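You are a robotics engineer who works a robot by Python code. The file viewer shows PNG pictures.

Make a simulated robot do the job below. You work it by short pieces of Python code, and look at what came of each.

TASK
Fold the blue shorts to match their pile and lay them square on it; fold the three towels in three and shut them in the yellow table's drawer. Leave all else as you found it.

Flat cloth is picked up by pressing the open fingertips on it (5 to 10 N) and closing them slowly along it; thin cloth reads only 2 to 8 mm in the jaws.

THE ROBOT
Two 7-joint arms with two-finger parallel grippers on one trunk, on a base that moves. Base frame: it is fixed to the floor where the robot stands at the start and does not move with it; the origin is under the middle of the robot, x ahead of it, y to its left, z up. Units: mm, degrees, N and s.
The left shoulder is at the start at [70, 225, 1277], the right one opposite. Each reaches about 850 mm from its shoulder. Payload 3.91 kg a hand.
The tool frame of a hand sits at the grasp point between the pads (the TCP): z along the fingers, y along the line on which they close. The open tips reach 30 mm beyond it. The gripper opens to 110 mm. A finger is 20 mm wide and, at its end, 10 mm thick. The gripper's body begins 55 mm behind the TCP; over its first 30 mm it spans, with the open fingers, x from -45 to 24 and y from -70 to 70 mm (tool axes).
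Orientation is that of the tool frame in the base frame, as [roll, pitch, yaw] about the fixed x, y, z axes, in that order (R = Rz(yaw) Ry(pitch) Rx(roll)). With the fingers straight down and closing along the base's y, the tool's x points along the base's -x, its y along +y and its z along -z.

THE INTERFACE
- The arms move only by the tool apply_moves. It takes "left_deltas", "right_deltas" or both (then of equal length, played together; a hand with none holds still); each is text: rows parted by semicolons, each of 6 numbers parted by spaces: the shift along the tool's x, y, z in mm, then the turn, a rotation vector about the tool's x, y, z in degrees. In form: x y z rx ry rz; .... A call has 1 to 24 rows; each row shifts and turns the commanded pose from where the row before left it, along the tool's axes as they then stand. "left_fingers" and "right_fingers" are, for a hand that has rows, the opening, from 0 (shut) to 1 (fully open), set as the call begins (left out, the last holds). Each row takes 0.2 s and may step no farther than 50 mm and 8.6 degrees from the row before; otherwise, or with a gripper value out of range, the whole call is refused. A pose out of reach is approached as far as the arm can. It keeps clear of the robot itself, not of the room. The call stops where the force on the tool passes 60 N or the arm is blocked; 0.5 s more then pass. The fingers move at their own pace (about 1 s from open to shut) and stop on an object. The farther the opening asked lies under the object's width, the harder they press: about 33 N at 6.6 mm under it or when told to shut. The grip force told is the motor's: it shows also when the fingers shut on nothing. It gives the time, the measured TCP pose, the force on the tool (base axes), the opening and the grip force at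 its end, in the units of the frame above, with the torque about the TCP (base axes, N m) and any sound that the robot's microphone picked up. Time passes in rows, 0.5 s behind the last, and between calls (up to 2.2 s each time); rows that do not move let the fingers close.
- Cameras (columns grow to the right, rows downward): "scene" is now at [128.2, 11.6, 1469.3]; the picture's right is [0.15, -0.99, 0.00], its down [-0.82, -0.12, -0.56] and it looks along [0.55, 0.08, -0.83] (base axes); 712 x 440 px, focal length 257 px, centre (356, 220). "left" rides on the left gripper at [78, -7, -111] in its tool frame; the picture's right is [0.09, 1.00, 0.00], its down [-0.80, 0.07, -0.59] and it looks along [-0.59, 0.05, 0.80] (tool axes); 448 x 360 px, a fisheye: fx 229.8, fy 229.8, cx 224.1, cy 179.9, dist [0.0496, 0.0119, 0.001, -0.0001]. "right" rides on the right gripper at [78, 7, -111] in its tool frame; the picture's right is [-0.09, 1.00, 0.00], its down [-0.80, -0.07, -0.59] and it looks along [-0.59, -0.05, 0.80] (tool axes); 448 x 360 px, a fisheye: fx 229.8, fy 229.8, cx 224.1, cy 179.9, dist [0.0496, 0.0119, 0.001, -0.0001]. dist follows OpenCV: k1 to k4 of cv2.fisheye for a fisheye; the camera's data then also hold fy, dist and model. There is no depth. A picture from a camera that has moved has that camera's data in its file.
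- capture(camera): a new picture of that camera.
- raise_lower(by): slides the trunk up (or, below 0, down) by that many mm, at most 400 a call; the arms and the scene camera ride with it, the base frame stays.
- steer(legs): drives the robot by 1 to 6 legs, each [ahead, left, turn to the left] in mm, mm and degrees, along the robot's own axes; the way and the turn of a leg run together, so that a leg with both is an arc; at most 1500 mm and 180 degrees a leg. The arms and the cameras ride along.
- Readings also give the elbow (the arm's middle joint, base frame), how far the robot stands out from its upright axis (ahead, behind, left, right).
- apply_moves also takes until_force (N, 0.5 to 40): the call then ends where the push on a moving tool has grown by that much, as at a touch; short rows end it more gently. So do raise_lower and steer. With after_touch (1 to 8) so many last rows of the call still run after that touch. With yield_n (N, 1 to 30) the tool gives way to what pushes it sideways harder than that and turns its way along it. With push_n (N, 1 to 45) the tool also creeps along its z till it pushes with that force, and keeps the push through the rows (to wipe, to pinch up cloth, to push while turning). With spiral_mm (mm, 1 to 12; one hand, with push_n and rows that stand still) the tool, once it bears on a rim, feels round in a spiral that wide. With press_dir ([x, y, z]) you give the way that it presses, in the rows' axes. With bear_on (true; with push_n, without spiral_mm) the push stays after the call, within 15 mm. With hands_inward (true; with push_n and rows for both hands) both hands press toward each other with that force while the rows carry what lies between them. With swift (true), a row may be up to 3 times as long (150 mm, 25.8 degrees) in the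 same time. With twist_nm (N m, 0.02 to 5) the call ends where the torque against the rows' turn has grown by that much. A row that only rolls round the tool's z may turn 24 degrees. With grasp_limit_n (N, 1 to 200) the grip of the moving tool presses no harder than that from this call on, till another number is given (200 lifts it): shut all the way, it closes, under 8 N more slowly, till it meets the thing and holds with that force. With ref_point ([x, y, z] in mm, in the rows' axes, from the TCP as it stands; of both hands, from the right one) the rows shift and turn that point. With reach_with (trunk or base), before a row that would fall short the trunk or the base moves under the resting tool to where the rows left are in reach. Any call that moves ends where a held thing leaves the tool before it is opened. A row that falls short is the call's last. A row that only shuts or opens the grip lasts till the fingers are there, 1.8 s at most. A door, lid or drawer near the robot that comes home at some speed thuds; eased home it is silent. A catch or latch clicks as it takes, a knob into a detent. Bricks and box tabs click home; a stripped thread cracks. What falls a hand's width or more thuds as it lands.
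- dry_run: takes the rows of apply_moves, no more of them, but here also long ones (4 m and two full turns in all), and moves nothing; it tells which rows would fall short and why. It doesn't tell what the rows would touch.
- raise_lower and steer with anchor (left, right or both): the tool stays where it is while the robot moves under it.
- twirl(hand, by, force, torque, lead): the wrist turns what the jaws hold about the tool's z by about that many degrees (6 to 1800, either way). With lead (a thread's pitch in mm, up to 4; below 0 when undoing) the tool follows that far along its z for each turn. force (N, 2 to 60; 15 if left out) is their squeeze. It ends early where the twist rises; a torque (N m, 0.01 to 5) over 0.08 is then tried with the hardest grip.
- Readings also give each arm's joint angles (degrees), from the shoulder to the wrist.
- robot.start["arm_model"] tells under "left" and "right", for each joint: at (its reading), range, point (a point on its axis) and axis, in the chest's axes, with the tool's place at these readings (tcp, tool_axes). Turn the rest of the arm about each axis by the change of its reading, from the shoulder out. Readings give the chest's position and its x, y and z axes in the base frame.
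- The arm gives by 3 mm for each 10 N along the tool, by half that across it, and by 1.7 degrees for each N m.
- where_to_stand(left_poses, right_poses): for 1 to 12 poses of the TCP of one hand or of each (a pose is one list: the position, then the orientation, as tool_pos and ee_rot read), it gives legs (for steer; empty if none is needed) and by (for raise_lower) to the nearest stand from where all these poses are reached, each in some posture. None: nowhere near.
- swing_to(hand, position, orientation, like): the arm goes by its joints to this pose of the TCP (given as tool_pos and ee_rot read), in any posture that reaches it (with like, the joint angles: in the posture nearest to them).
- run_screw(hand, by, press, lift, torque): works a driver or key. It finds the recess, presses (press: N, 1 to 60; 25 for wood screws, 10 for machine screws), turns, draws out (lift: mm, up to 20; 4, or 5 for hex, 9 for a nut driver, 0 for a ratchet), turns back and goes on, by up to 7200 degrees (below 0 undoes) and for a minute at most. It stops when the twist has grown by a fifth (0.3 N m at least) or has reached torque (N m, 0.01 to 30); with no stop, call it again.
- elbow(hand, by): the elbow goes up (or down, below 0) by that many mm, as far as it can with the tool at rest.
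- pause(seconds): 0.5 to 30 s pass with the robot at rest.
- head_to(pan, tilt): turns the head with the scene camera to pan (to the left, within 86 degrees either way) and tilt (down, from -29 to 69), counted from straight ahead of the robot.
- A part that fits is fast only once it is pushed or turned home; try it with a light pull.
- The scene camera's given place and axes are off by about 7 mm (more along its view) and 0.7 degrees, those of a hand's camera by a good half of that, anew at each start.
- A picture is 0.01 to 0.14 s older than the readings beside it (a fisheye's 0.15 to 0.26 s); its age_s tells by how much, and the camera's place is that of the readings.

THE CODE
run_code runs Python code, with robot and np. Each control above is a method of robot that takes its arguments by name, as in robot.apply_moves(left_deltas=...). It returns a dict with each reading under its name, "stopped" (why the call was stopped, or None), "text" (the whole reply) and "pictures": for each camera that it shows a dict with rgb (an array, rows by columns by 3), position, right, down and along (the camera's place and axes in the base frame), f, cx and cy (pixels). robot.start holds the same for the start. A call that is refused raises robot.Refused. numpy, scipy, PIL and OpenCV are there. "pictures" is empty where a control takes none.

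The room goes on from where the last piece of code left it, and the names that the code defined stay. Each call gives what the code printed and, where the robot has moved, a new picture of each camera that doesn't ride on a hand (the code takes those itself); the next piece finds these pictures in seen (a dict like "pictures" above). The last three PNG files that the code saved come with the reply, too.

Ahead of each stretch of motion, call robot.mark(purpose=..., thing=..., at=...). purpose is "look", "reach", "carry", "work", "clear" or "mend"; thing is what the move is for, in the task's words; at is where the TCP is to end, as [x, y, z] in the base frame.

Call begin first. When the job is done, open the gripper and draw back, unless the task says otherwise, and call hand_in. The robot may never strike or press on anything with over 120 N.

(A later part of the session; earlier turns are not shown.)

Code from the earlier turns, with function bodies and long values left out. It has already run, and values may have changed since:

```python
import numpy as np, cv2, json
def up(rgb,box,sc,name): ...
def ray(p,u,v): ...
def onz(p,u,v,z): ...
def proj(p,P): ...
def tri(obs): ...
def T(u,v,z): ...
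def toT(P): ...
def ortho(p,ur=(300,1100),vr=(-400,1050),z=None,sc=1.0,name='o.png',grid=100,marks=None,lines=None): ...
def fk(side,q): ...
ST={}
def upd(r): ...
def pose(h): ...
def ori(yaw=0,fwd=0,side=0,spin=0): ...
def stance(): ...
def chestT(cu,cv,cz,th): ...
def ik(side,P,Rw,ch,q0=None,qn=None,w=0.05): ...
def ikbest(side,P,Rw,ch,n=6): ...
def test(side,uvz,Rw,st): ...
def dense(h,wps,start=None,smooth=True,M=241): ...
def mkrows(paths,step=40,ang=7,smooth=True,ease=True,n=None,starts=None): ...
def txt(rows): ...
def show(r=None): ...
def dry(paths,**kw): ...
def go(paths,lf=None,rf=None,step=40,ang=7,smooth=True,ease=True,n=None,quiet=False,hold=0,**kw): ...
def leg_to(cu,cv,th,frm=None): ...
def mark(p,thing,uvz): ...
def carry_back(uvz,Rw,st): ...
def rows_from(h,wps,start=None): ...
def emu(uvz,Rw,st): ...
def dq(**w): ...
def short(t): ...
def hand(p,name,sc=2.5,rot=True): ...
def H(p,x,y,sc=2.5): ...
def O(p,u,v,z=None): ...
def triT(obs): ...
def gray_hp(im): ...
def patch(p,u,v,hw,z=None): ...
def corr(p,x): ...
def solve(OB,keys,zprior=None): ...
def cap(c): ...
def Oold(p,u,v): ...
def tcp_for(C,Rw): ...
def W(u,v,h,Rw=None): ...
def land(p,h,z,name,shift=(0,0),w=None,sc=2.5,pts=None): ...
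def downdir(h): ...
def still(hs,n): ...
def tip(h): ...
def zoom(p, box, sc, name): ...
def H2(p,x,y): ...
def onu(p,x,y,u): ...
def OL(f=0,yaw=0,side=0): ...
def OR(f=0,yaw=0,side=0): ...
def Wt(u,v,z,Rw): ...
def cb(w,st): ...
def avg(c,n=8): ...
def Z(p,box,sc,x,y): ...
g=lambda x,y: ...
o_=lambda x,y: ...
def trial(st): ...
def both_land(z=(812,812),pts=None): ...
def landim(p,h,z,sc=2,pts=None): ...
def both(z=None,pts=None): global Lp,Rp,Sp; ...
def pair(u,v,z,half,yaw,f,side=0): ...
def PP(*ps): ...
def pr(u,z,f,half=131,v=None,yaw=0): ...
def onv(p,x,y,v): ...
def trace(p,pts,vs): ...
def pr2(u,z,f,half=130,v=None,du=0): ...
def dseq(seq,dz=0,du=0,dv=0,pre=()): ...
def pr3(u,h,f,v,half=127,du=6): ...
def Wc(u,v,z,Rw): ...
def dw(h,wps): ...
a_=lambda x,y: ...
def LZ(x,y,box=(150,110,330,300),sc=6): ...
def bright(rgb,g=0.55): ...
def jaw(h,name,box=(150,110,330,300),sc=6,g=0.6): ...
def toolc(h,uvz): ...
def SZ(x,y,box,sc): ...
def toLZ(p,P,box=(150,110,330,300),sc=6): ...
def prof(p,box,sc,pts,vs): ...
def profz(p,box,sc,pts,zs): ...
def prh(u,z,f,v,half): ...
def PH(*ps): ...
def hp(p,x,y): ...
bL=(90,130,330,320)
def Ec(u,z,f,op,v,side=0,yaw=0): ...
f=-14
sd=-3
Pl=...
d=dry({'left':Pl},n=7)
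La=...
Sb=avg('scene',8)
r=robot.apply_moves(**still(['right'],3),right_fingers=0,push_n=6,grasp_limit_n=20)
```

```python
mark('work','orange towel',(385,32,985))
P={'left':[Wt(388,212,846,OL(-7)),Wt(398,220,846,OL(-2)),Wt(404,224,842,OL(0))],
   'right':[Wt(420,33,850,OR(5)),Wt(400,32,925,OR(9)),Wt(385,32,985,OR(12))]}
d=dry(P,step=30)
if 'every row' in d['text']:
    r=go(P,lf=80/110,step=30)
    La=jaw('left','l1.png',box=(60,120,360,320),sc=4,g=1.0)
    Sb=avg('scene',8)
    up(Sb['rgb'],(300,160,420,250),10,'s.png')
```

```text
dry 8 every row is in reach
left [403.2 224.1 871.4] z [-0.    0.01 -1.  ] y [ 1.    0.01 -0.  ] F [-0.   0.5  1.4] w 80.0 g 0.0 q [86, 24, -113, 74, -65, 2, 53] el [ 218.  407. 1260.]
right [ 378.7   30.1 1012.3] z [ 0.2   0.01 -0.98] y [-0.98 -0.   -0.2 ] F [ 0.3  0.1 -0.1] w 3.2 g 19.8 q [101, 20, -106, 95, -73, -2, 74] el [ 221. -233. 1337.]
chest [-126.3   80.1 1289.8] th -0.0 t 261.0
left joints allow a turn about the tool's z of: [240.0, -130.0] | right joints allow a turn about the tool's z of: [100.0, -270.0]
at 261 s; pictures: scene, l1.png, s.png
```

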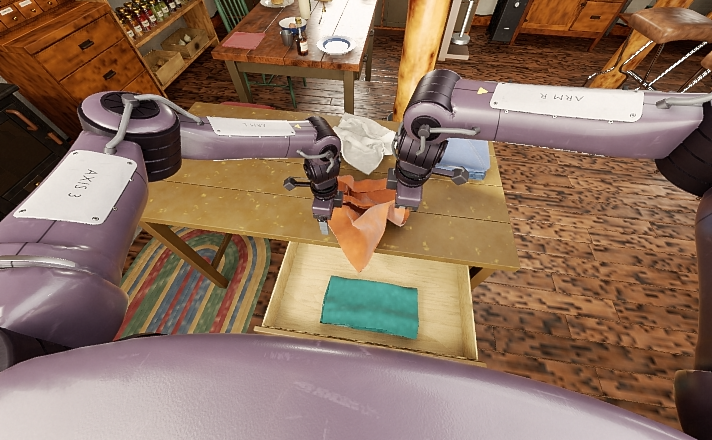

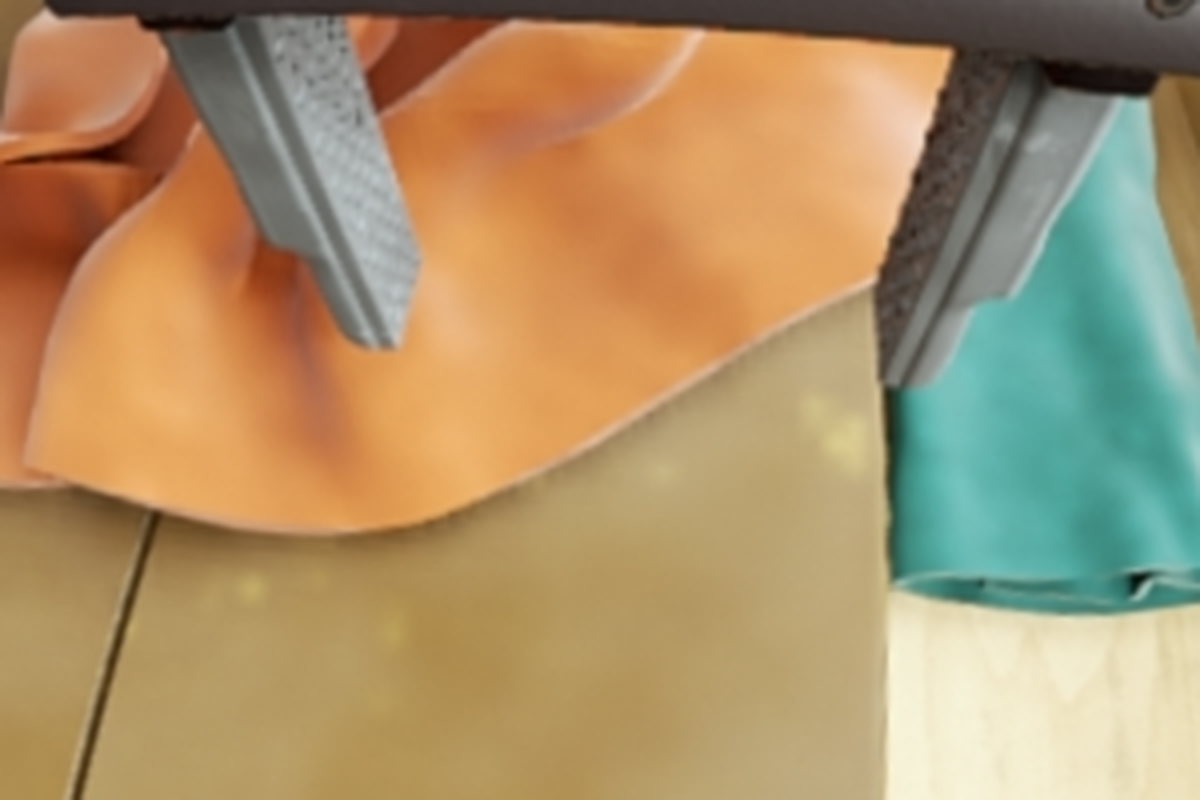

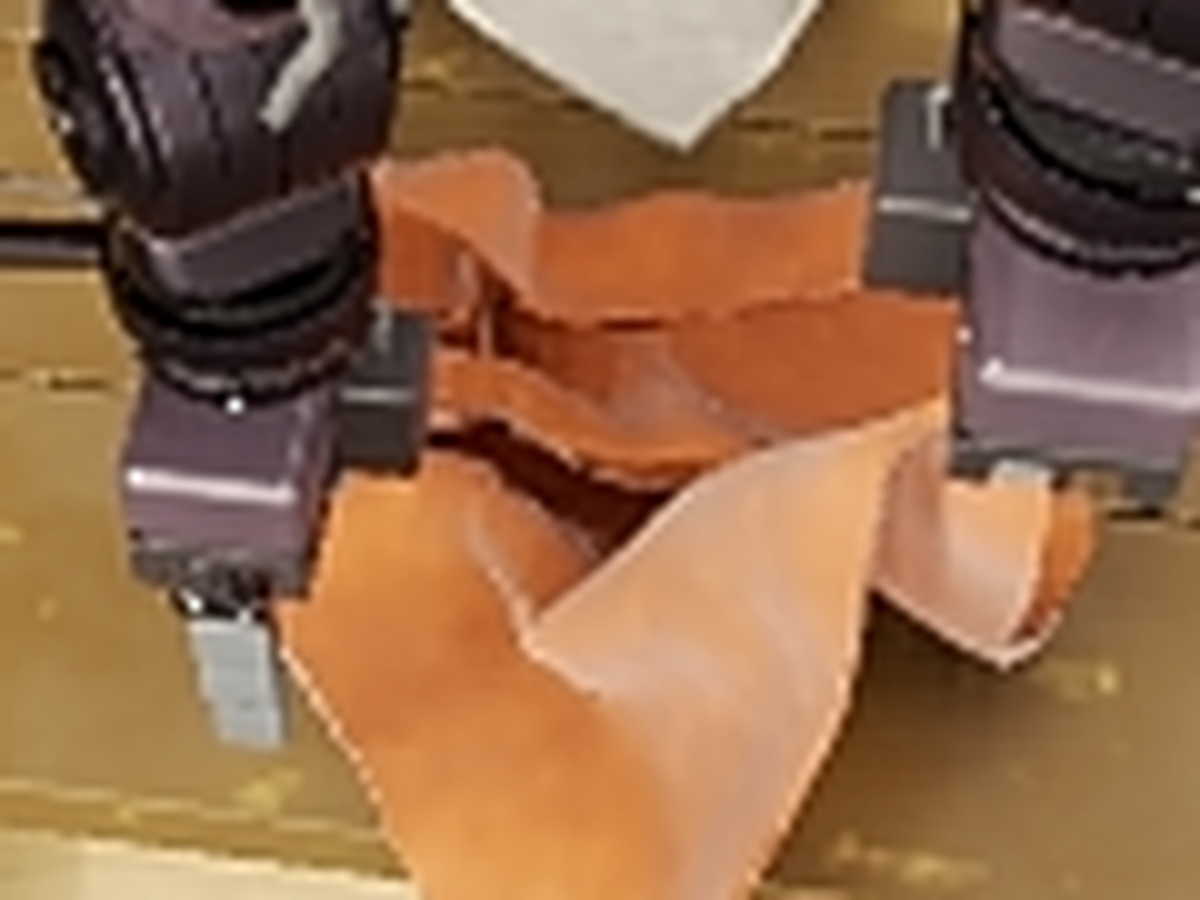

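```python
up(Sb['rgb'],(315,190,415,285),11,'s.png')
up(np.ascontiguousarray(La['rgb'][::-1,::-1]),(0,0,448,360),2,'l1.png')
Ra=avg('right',5); up(np.ascontiguousarray(Ra['rgb'][::-1,::-1]),(60,120,400,360),3,'r1.png')
```

```text
at 261 s; pictures: s.png, l1.png, r1.png
```

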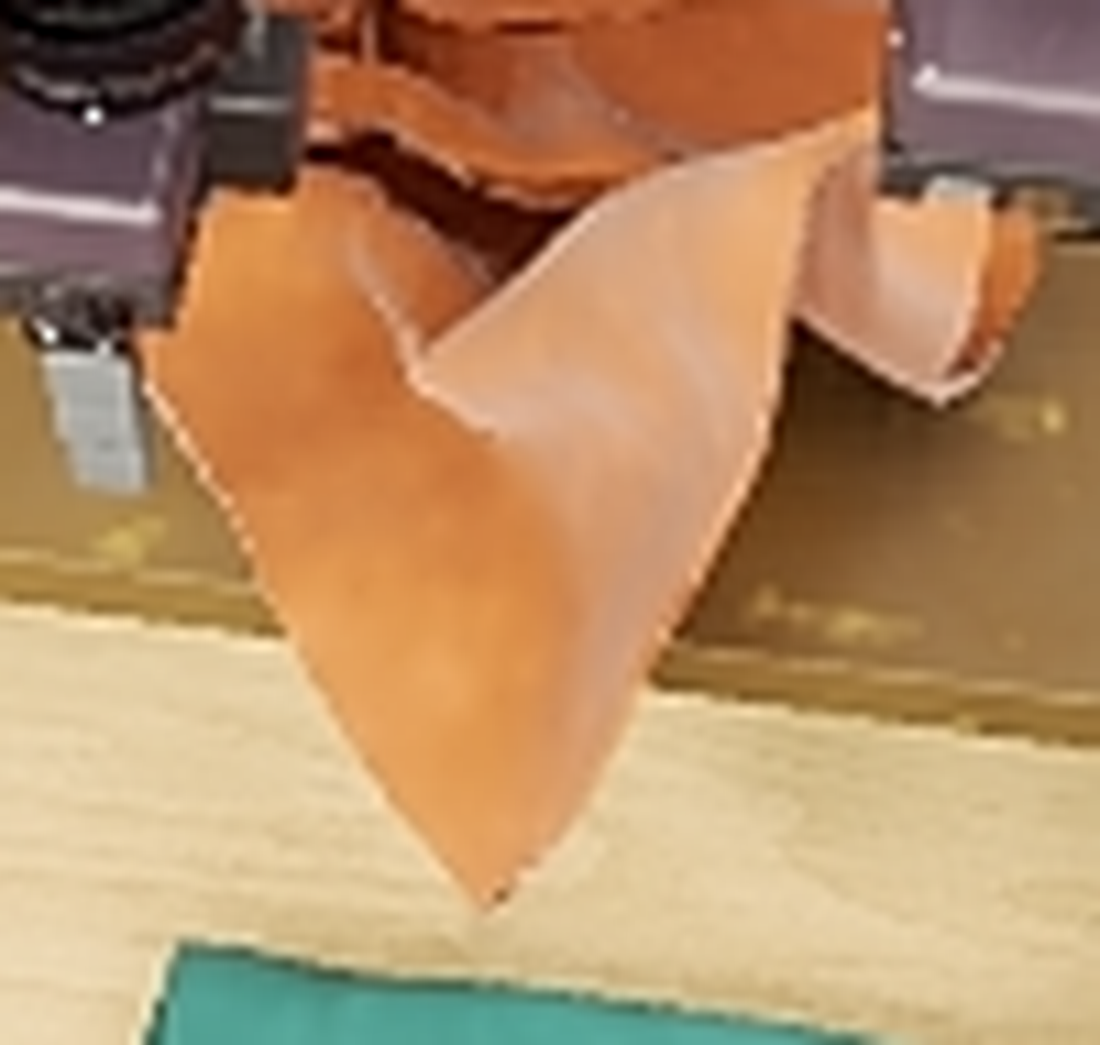

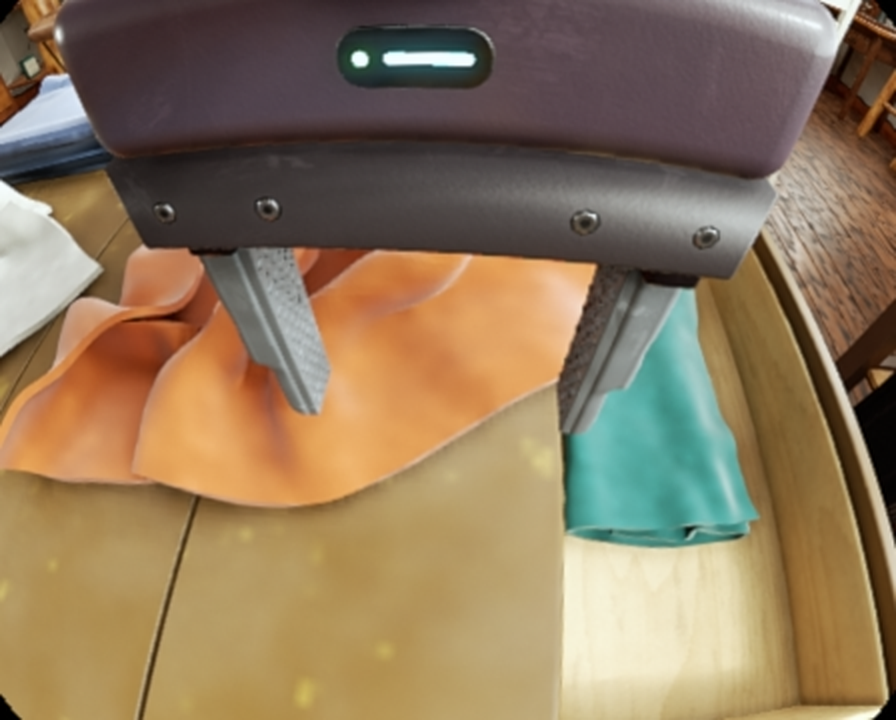

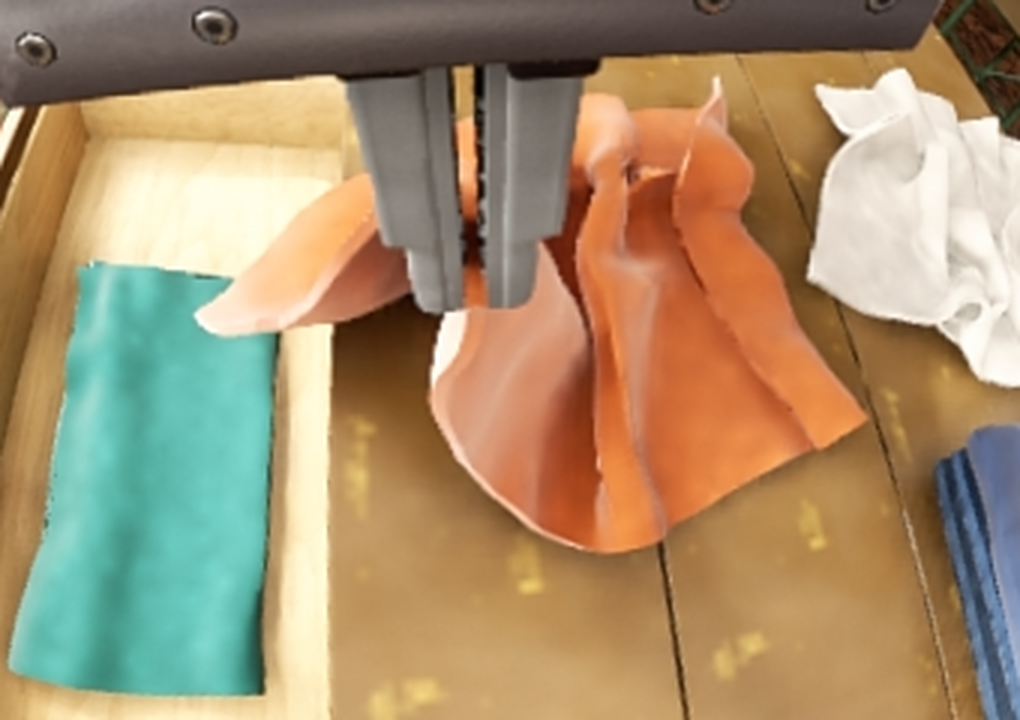

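```python
bS2=(315,190,415,285); bR3=(60,120,400,360)
print('corner',triT([(Sb,*SZ(490,915,bS2,11)),(Ra,*LZ(195,317,bR3,3))]))
for (x,y) in [(430,830),(370,760),(300,650),(230,520),(545,840),(600,770),(680,620),(770,430)]:
    print((x,y))
    for z in (780,800,820,840,870,900):
        q=np.array(onz(Sb,*SZ(x,y,bS2,11),z))
        print('  ',np.round(toT(q)),toLZ(Ra,q,bR3,3),toLZ(La,q,(0,0,448,360),2))
```

```text
corner (array([274.3, 115.2, 785.5]), [2.9, 2.9])
(430, 830)
   [300. 137. 780.] [250. 284.] [631. 344.]
   [291. 136. 800.] [230. 268.] [656. 322.]
   [282. 134. 820.] [209. 249.] [682. 298.]
   [274. 133. 840.] [186. 228.] [711. 271.]
   [261. 131. 870.] [147. 193.] [756. 228.]
   [248. 129. 900.] [102. 152.] [804. 180.]
(370, 760)
   [318. 156. 780.] [285. 256.] [607. 368.]
   [308. 154. 800.] [266. 239.] [633. 346.]
   [299. 152. 820.] [246. 221.] [661. 320.]
   [290. 151. 840.] [224. 200.] [691. 292.]
   [276. 148. 870.] [187. 166.] [741. 246.]
   [263. 145. 900.] [145. 125.] [793. 194.]
(300, 650)
   [348. 181. 780.] [339. 223.] [557. 403.]
   [338. 178. 800.] [322. 206.] [584. 379.]
   [328. 176. 820.] [303. 188.] [615. 352.]
   [318. 173. 840.] [283. 168.] [648. 322.]
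   [303. 169. 870.] [249. 133.] [704. 271.]
   [288. 166. 900.] [210.  93.] [764. 213.]
(230, 520)
   [385. 208. 780.] [402. 189.] [482. 444.]
   [374. 204. 800.] [387. 173.] [510. 421.]
   [363. 201. 820.] [370. 155.] [542. 393.]
   [352. 198. 840.] [352. 135.] [578. 362.]
   [336. 193. 870.] [321. 101.] [640. 305.]
   [319. 188. 900.] [286.  62.] [710. 238.]
(545, 840)
   [302. 106. 780.] [248. 335.] [621. 306.]
   [293. 106. 800.] [227. 319.] [644. 284.]
   [284. 105. 820.] [204. 301.] [668. 261.]
   [275. 105. 840.] [179. 280.] [694. 236.]
   [262. 104. 870.] [138. 245.] [735. 196.]
   [249. 104. 900.] [ 90. 203.] [779. 151.]
(600, 770)
   [324.  94. 780.] [288. 359.] [585. 289.]
   [315.  94. 800.] [268. 343.] [607. 267.]
   [305.  94. 820.] [245. 325.] [631. 244.]
   [296.  94. 840.] [220. 305.] [656. 219.]
   [282.  94. 870.] [178. 270.] [697. 178.]
   [268.  94. 900.] [129. 228.] [740. 134.]
(680, 620)
   [373.  77. 780.] [381. 391.] [510. 264.]
   [362.  78. 800.] [362. 377.] [531. 243.]
   [351.  78. 820.] [341. 360.] [553. 219.]
   [341.  78. 840.] [317. 341.] [577. 194.]
   [324.  79. 870.] [276. 307.] [616. 153.]
   [308.  80. 900.] [228. 267.] [660. 107.]
(770, 430)
   [439.  58. 780.] [509. 427.] [415. 239.]
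   [426.  59. 800.] [494. 413.] [432. 218.]
   [414.  60. 820.] [476. 399.] [452. 194.]
   [401.  61. 840.] [455. 382.] [473. 169.]
   [382.  62. 870.] [420. 351.] [509. 127.]
   [363.  63. 900.] [377. 313.] [551.  80.]
at 261 s; pictures: none, as the robot has not moved
```

```python
def vT(vb): return np.round(toT(np.array(vb))-toT(np.zeros(3)),2)
print(vT(OL(70,22,0).apply([0,0,1])),vT(OL(70,22,0).apply([0,1,0])),vT(OL(70,22,0).apply([1,0,0])))
for f,yw in [(70,22),(65,22),(60,22),(70,10),(60,10),(60,30)]:
    Pl=[Wt(360,222,870,OL(15,3)),Wt(295,190,872,OL(f*0.55,yw*0.45)),Wt(255,125,835,OL(f*0.9,yw*0.9)),Wt(268,103,797,OL(f,yw)),Wt(305,117,793,OL(f,yw)),Wt(305,117,815,OL(f,yw))]
    print(f,yw); d=dry({'left':Pl})
```

```text
[ 0.87  0.35 -0.34] [0.32 0.13 0.94] [-0.37  0.93 -0.  ]
70 22
dry 14 every row is in reach
65 22
dry 13 left hand would fall short: row 9, 10, 11 (row 9: joint 5 at its end (1 is at the shoulder); short by 29.0 mm and 7.0 degrees; another posture of the arm reaches the last pose; with reach_with the robot looks for a place from which the rows are in reach)
60 22
dry 13 left hand would fall short: row 9, 10, 11 (row 9: the arm would meet the robot's body; short by 23.0 mm and 5.0 degrees; another posture of the arm reaches the last pose; with reach_with the robot looks for a place from which the rows are in reach)
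70 10
dry 13 every row is in reach
60 10
dry 12 every row is in reach
60 30
dry 13 left hand would fall short: row 9, 10, 11 (row 9: the arm would meet the robot's body; short by 25.0 mm and 6.0 degrees; another posture of the arm reaches the last pose; with reach_with the robot looks for a place from which the rows are in reach)
at 261 s; pictures: scene
```

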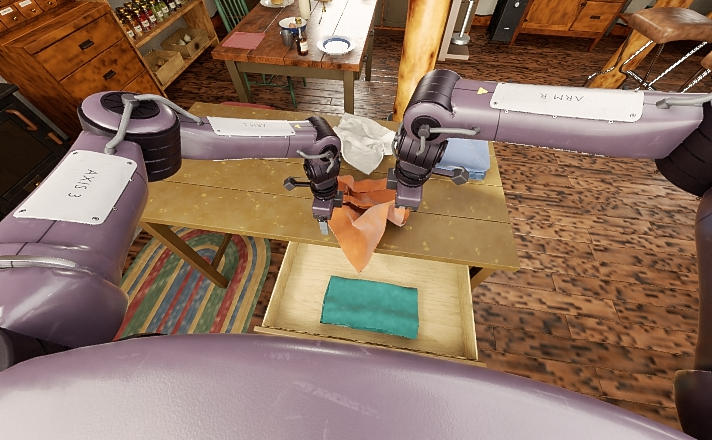

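```python
ok=False
for f,yw in [(70,20),(70,15),(70,10)]:
    Pl=[Wt(365,222,868,OL(18,2)),Wt(315,205,850,OL(45,yw*0.4)),Wt(294,168,806,OL(f-4,yw*0.8)),Wt(304,117,792,OL(f,yw))]
    print(f,yw); d=dry({'left':Pl+[Wt(305,117,815,OL(f,yw))]})
    if 'every row' in d['text']: ok=True; break
if ok:
    mark('reach','orange towel',(304,117,792))
    r=go({'left':Pl},lf=60/110)
    La=jaw('left','l1.png',box=(60,100,360,320),sc=4,g=1.0)
    Ra=avg('right',5); up(np.ascontiguousarray(Ra['rgb'][::-1,::-1]),(60,150,240,290),6,'r1.png')
```

```text
70 20
dry 13 every row is in reach
left [277.3 107.5 802.3] z [ 0.89  0.32 -0.34] y [0.32 0.12 0.94] F [ 1.2  1.5 -0.1] w 60.0 g 0.1 q [49, 4, -118, 79, -42, -105, 82] el [ 158.  311. 1086.]
right [ 378.7   29.2 1012.4] z [ 0.2   0.01 -0.98] y [-0.98 -0.   -0.2 ] F [1.  0.1 0.4] w 3.2 g 20.1 q [100, 20, -106, 95, -73, -2, 74] el [ 221. -232. 1337.]
chest [-127.5   78.9 1289.8] th -0.0 t 264.9
left joints allow a turn about the tool's z of: [40.0, -150.0]
at 265 s; pictures: scene, l1.png, r1.png
```

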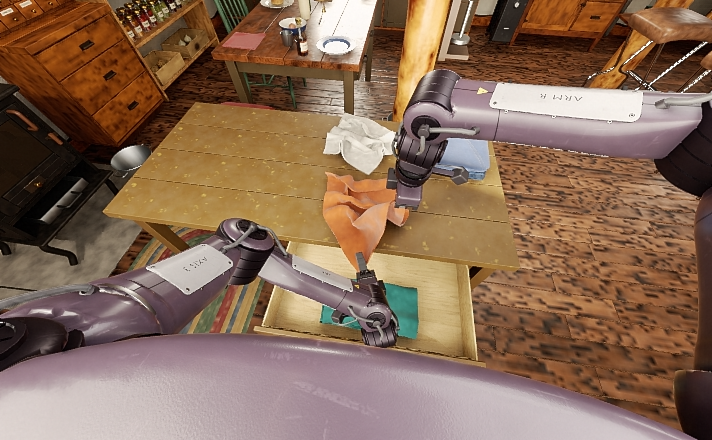

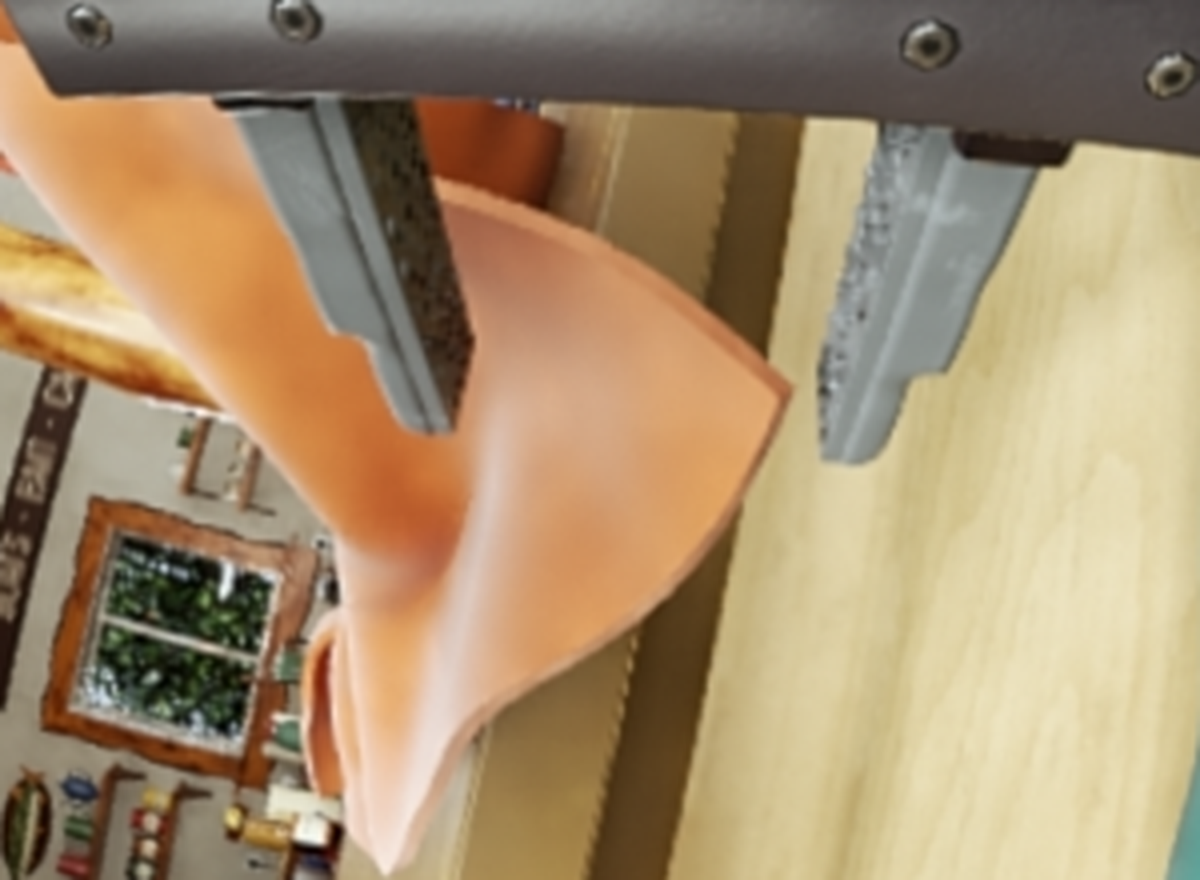

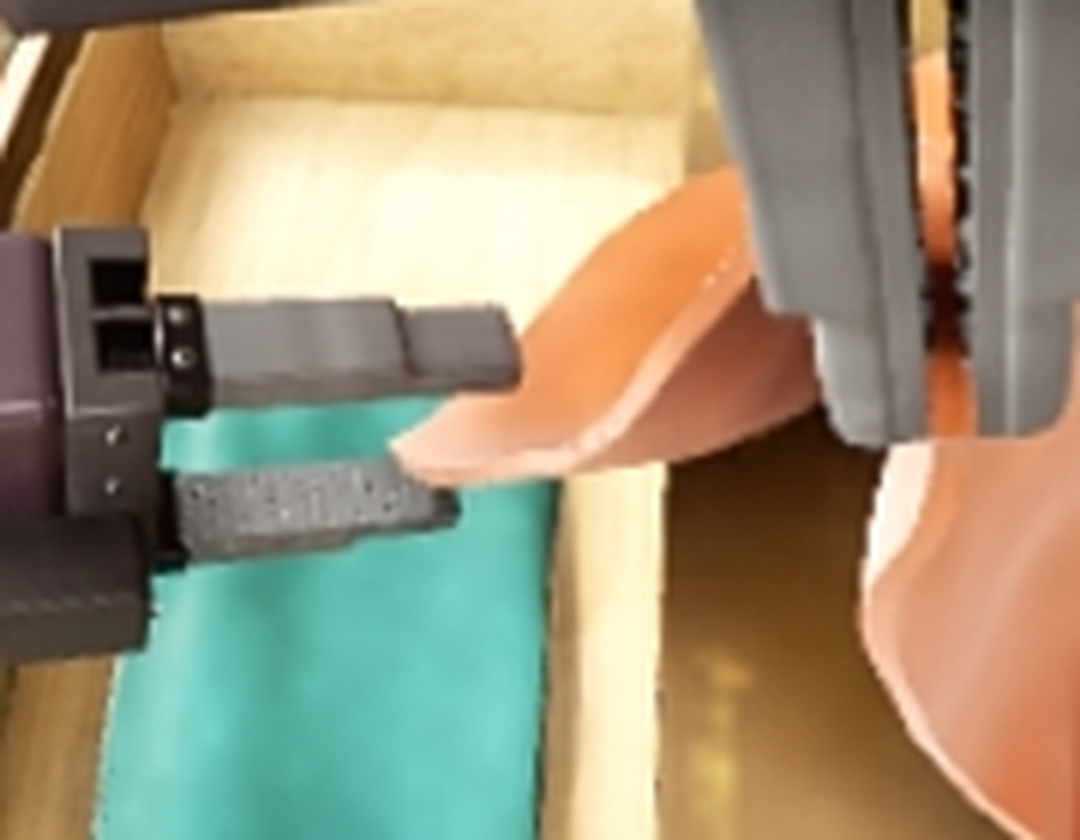

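```python
c,e=triT([(La,*LZ(793,387,(60,100,360,320),4)),(Ra,*LZ(388,445,(60,150,240,290),6))])
print(c,e,toolc('left',c))
```

```text
[270.3 115.6 780.4] [1.4, 1.4] [ 10.  -21.9   3.8]
at 265 s; pictures: none, as the robot has not moved
```

```python
r=go({'left':[Wt(303,120,808,OL(70,20)),Wt(302,121,816,OL(70,20))]},lf=0,n=3,hold=2,grasp_limit_n=20)
La=jaw('left','l1.png',box=(60,100,360,320),sc=4,g=1.0)
Ra=avg('right',5); up(np.ascontiguousarray(Ra['rgb'][::-1,::-1]),(60,150,240,290),6,'r1.png')
```

```text
left [275.9 111.4 826.3] z [ 0.88  0.32 -0.34] y [0.32 0.12 0.94] F [ 0.7  1.6 -2.9] w 30.1 g 0.0 q [48, 8, -112, 85, -46, -109, 82] el [ 156.  328. 1085.]
right [ 378.6   29.4 1012.4] z [ 0.2   0.01 -0.98] y [-0.98 -0.   -0.2 ] F [1.  0.3 0.3] w 3.2 g 19.5 q [100, 20, -106, 95, -73, -2, 74] el [ 221. -232. 1337.]
chest [-127.6   79.1 1290.4] th -0.0 t 266.4
left joints allow a turn about the tool's z of: [40.0, -150.0]
at 267 s; pictures: scene, l1.png, r1.png
```

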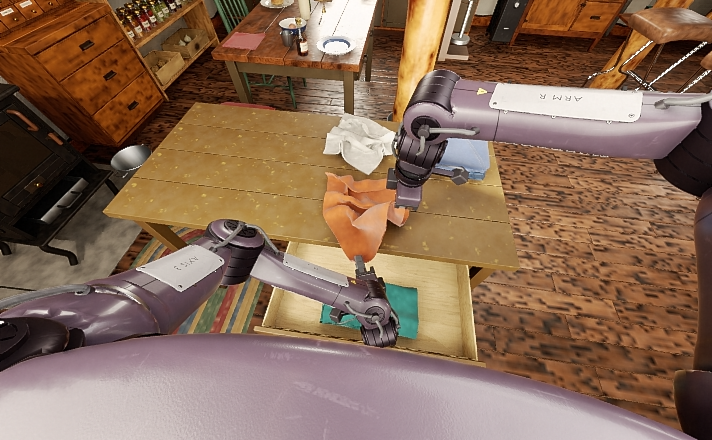

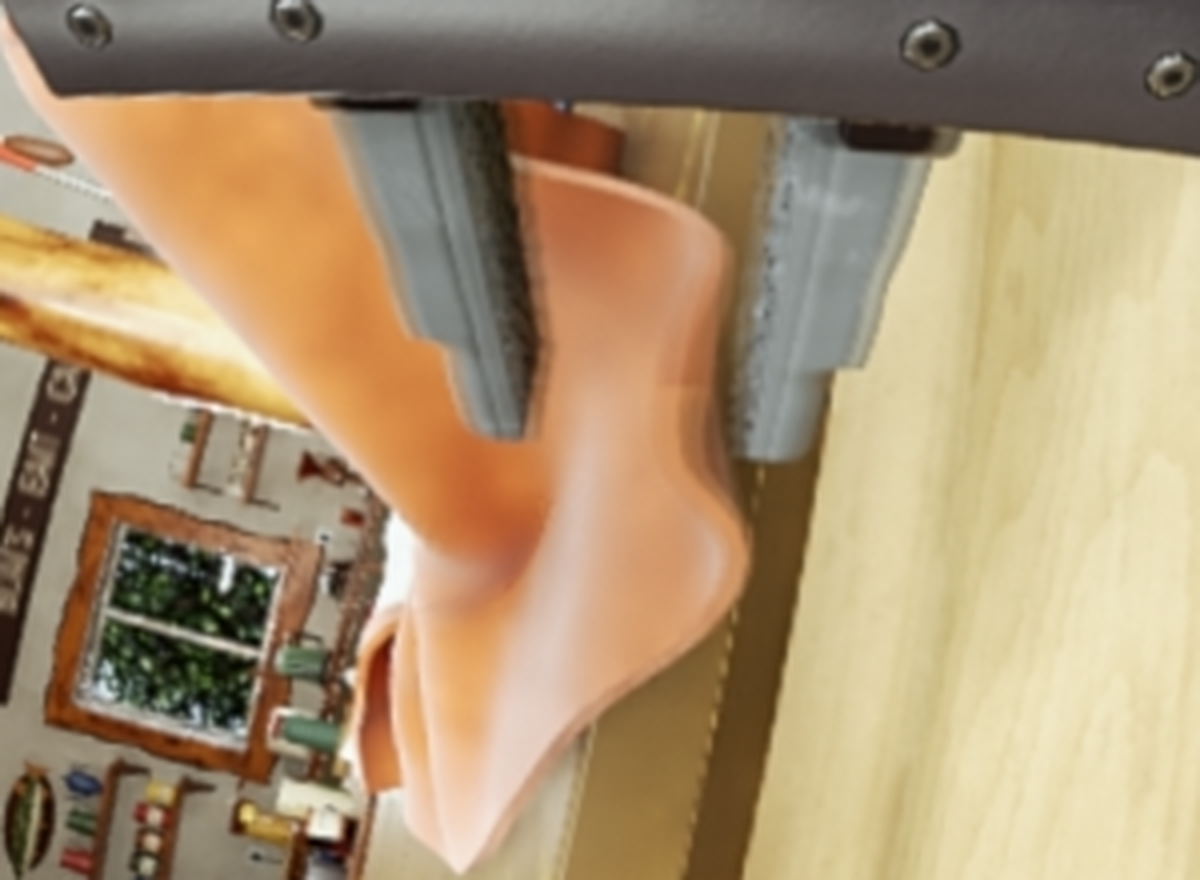

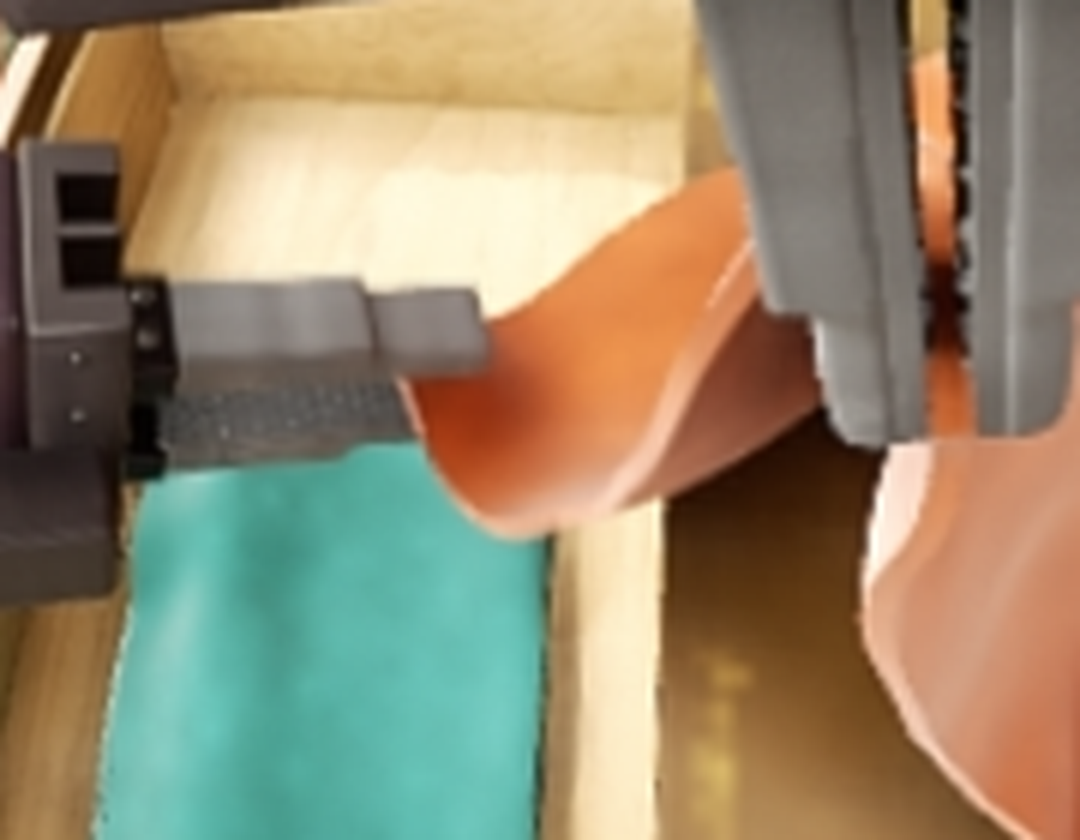

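```python
r=robot.apply_moves(**still(['left'],2),left_fingers=0); upd(r); show(r)
La=jaw('left','l1.png',box=(60,100,360,320),sc=4,g=1.0)
Ra=avg('right',5); up(np.ascontiguousarray(Ra['rgb'][::-1,::-1]),(60,150,240,290),6,'r1.png')
Sb=avg('scene',6); up(Sb['rgb'],(315,200,415,295),10,'s.png')
```

```text
left [275.8 111.5 825.8] z [ 0.88  0.32 -0.34] y [0.32 0.12 0.94] F [ 1.3  0.9 -3. ] w 3.2 g 21.5 q [48, 8, -113, 85, -46, -109, 82] el [ 156.  327. 1085.]
right [ 378.7   29.3 1012.4] z [ 0.2   0.01 -0.98] y [-0.98 -0.   -0.2 ] F [1.  0.3 0.3] w 3.2 g 19.9 q [100, 20, -106, 95, -73, -2, 74] el [ 221. -232. 1338.]
chest [-127.5   79.1 1290.4] th -0.0 t 268.2
left joints allow a turn about the tool's z of: [40.0, -150.0]
at 268 s; pictures: scene, l1.png, r1.png, s.png
```

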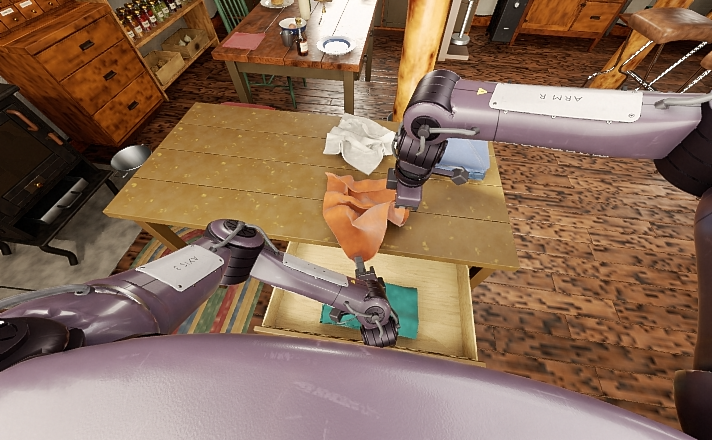

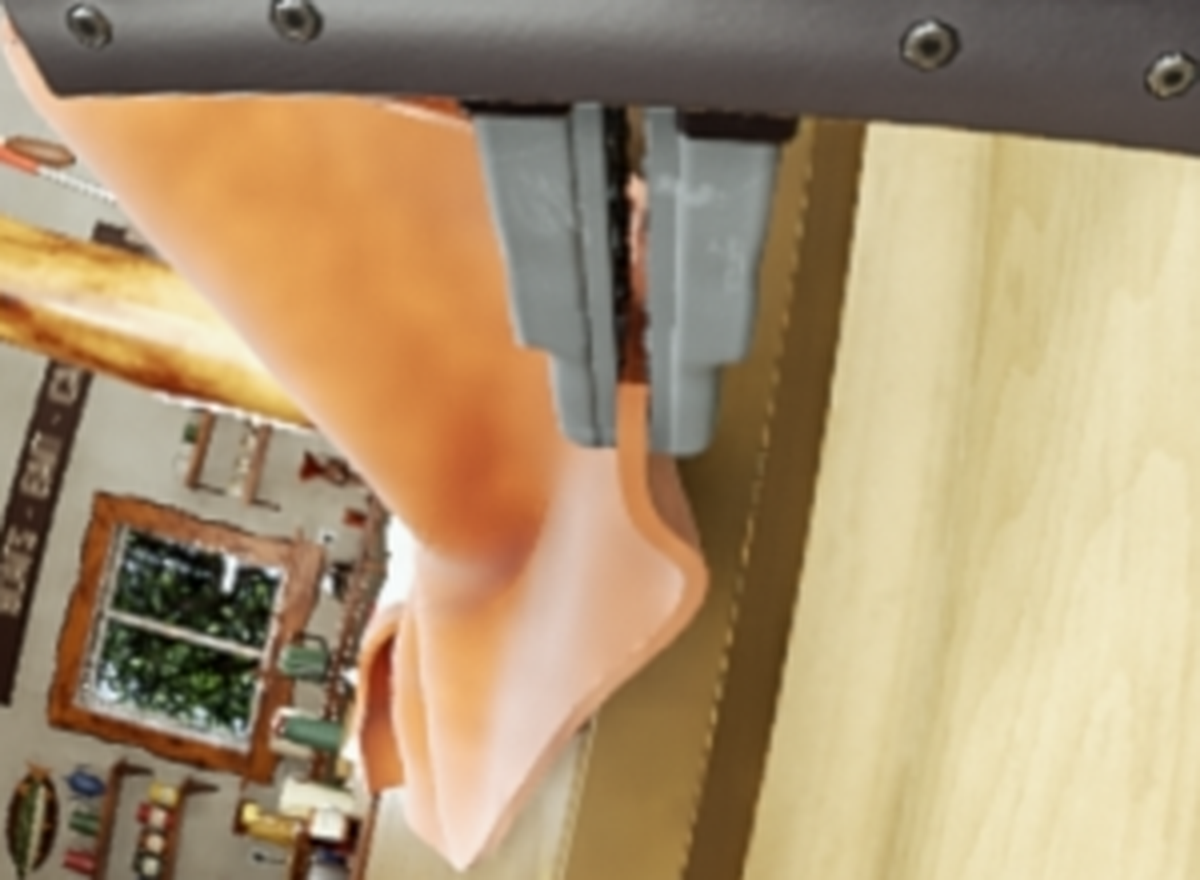

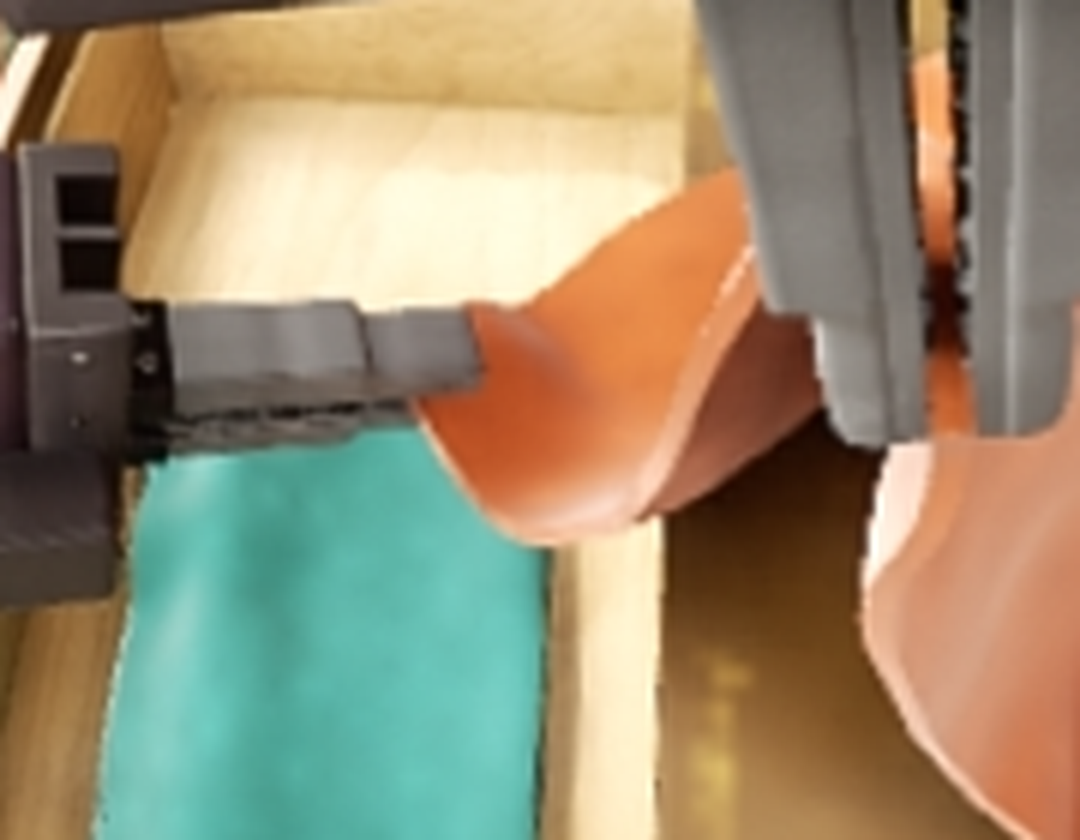

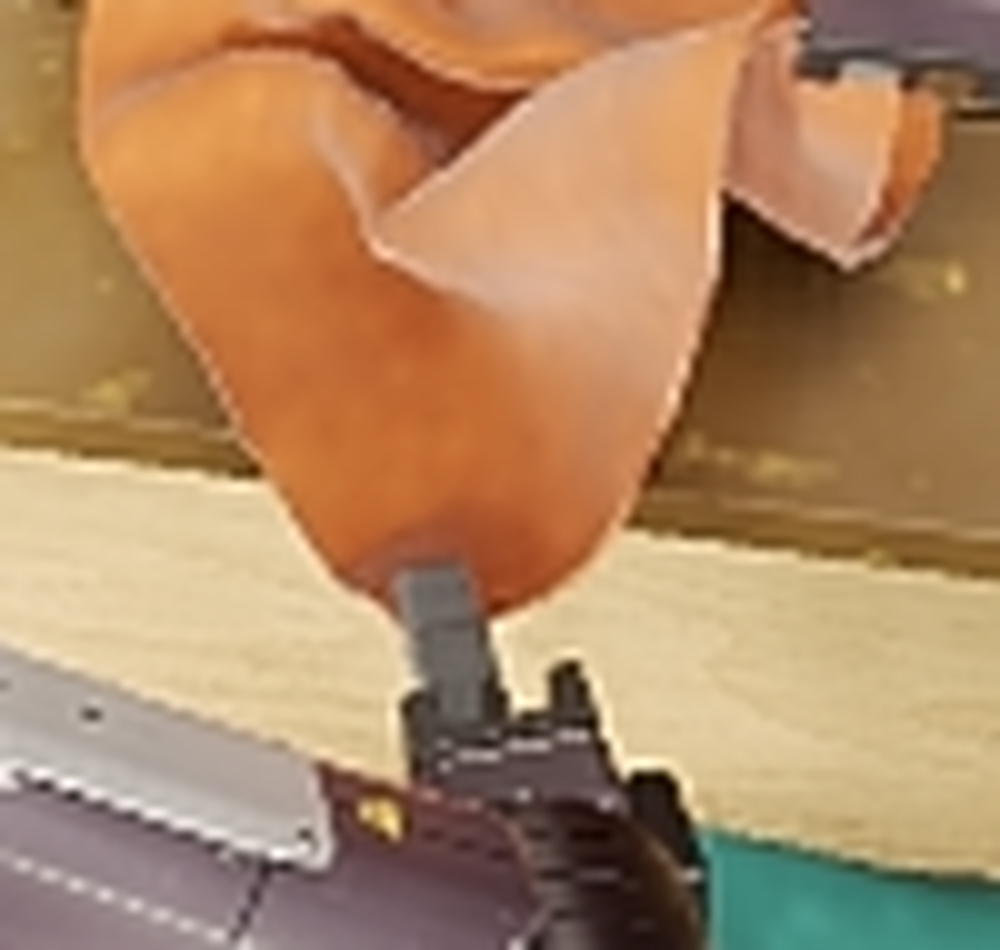

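```python
P={'left':[Wt(330,150,880,OL(66,14)),Wt(385,195,990,OL(58,5,-8)),Wt(470,208,1100,OL(56,0,-12)),Wt(555,208,1195,OL(58,0,-12))],
   'right':[Wt(390,15,1000,OR(22)),Wt(415,-20,1040,OR(38)),Wt(475,-45,1105,OR(52)),Wt(555,-50,1195,OR(58))]}
print(vT(OL(0,0,-12).apply([0,0,1])),vT(OL(58,0,-12).apply([0,0,1])),vT(OL(58,0,-12).apply([0,1,0])))
d=dry(P)
```

```text
[-0.   -0.21 -0.98] [ 0.85 -0.11 -0.52] [0.53 0.18 0.83]
dry 14 every row is in reach
at 268 s; pictures: scene
```

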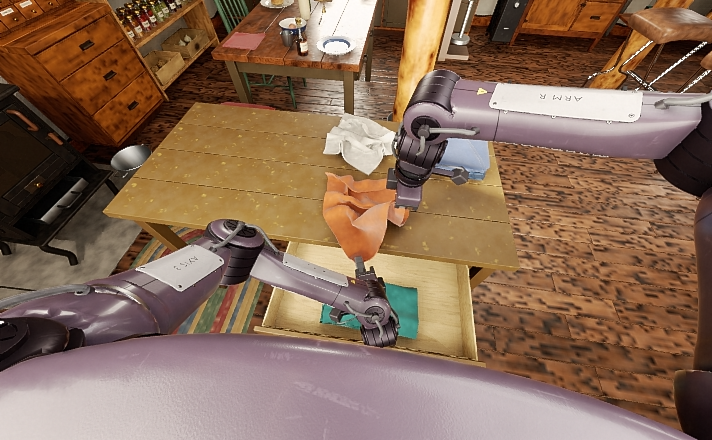

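```python
from scipy.spatial.transform import Rotation as Rot
def OLs(f,s,yaw=0):
    R0=OL(f,yaw)
    return R0*Rot.from_rotvec([0,-np.radians(s),0])
print(vT(OLs(0,15).apply([0,0,1])))
assert vT(OLs(0,15).apply([0,0,1]))[1]<0
P={'left':[Wt(330,150,880,OLs(66,0,14)),Wt(385,195,990,OLs(58,6,4)),Wt(470,206,1100,OLs(56,13)),Wt(555,206,1195,OLs(58,14))],
   'right':[Wt(390,15,1000,OR(22)),Wt(415,-20,1040,OR(38)),Wt(475,-43,1105,OR(52)),Wt(555,-48,1195,OR(58))]}
d=dry(P)
if 'every row' in d['text']:
    mark('carry','orange towel',(765,500,1345))
    r=go(P)
    r=robot.raise_lower(by=150); upd(r); show(r)
    both()
    up(Sp['rgb'],(240,60,520,300),4,'s.png')
```

```text
[ 0.   -0.26 -0.97]
dry 14 every row is in reach
left [ 530.5  213.5 1210.7] z [ 0.82 -0.24 -0.51] y [0.53 0.   0.85] F [ 1.5  1.4 -2.4] w 3.0 g 21.0 q [119, 46, -115, 104, -36, -20, 46] el [ 136.  506. 1391.]
right [ 528.2  -46.7 1211.5] z [ 0.85 -0.   -0.53] y [-0.53 -0.   -0.85] F [-0.  -0.2 -3.1] w 3.0 g 19.1 q [116, 36, -108, 101, -57, -32, 60] el [ 169. -304. 1398.]
chest [-126.8   79.9 1290.3] th -0.0 t 272.2
left joints allow a turn about the tool's z of: [230.0, -140.0] | right joints allow a turn about the tool's z of: [320.0, -250.0]
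left [ 530.6  213.2 1359.1] z [ 0.82 -0.24 -0.52] y [0.53 0.   0.85] F [ 0.8  0.6 -1.8] w 3.0 g 21.8 q [120, 45, -116, 104, -36, -20, 47] el [ 135.  506. 1545.]
right [ 529.1  -46.6 1360.6] z [ 0.85 -0.   -0.53] y [-0.53 -0.   -0.85] F [ 0.1 -0.8 -1.9] w 3.0 g 19.2 q [116, 36, -108, 101, -57, -32, 60] el [ 169. -304. 1547.]
chest [-125.7   80.  1440.5] th -0.0 t 274.7
at 275 s; pictures: scene, h.png, s.png
```

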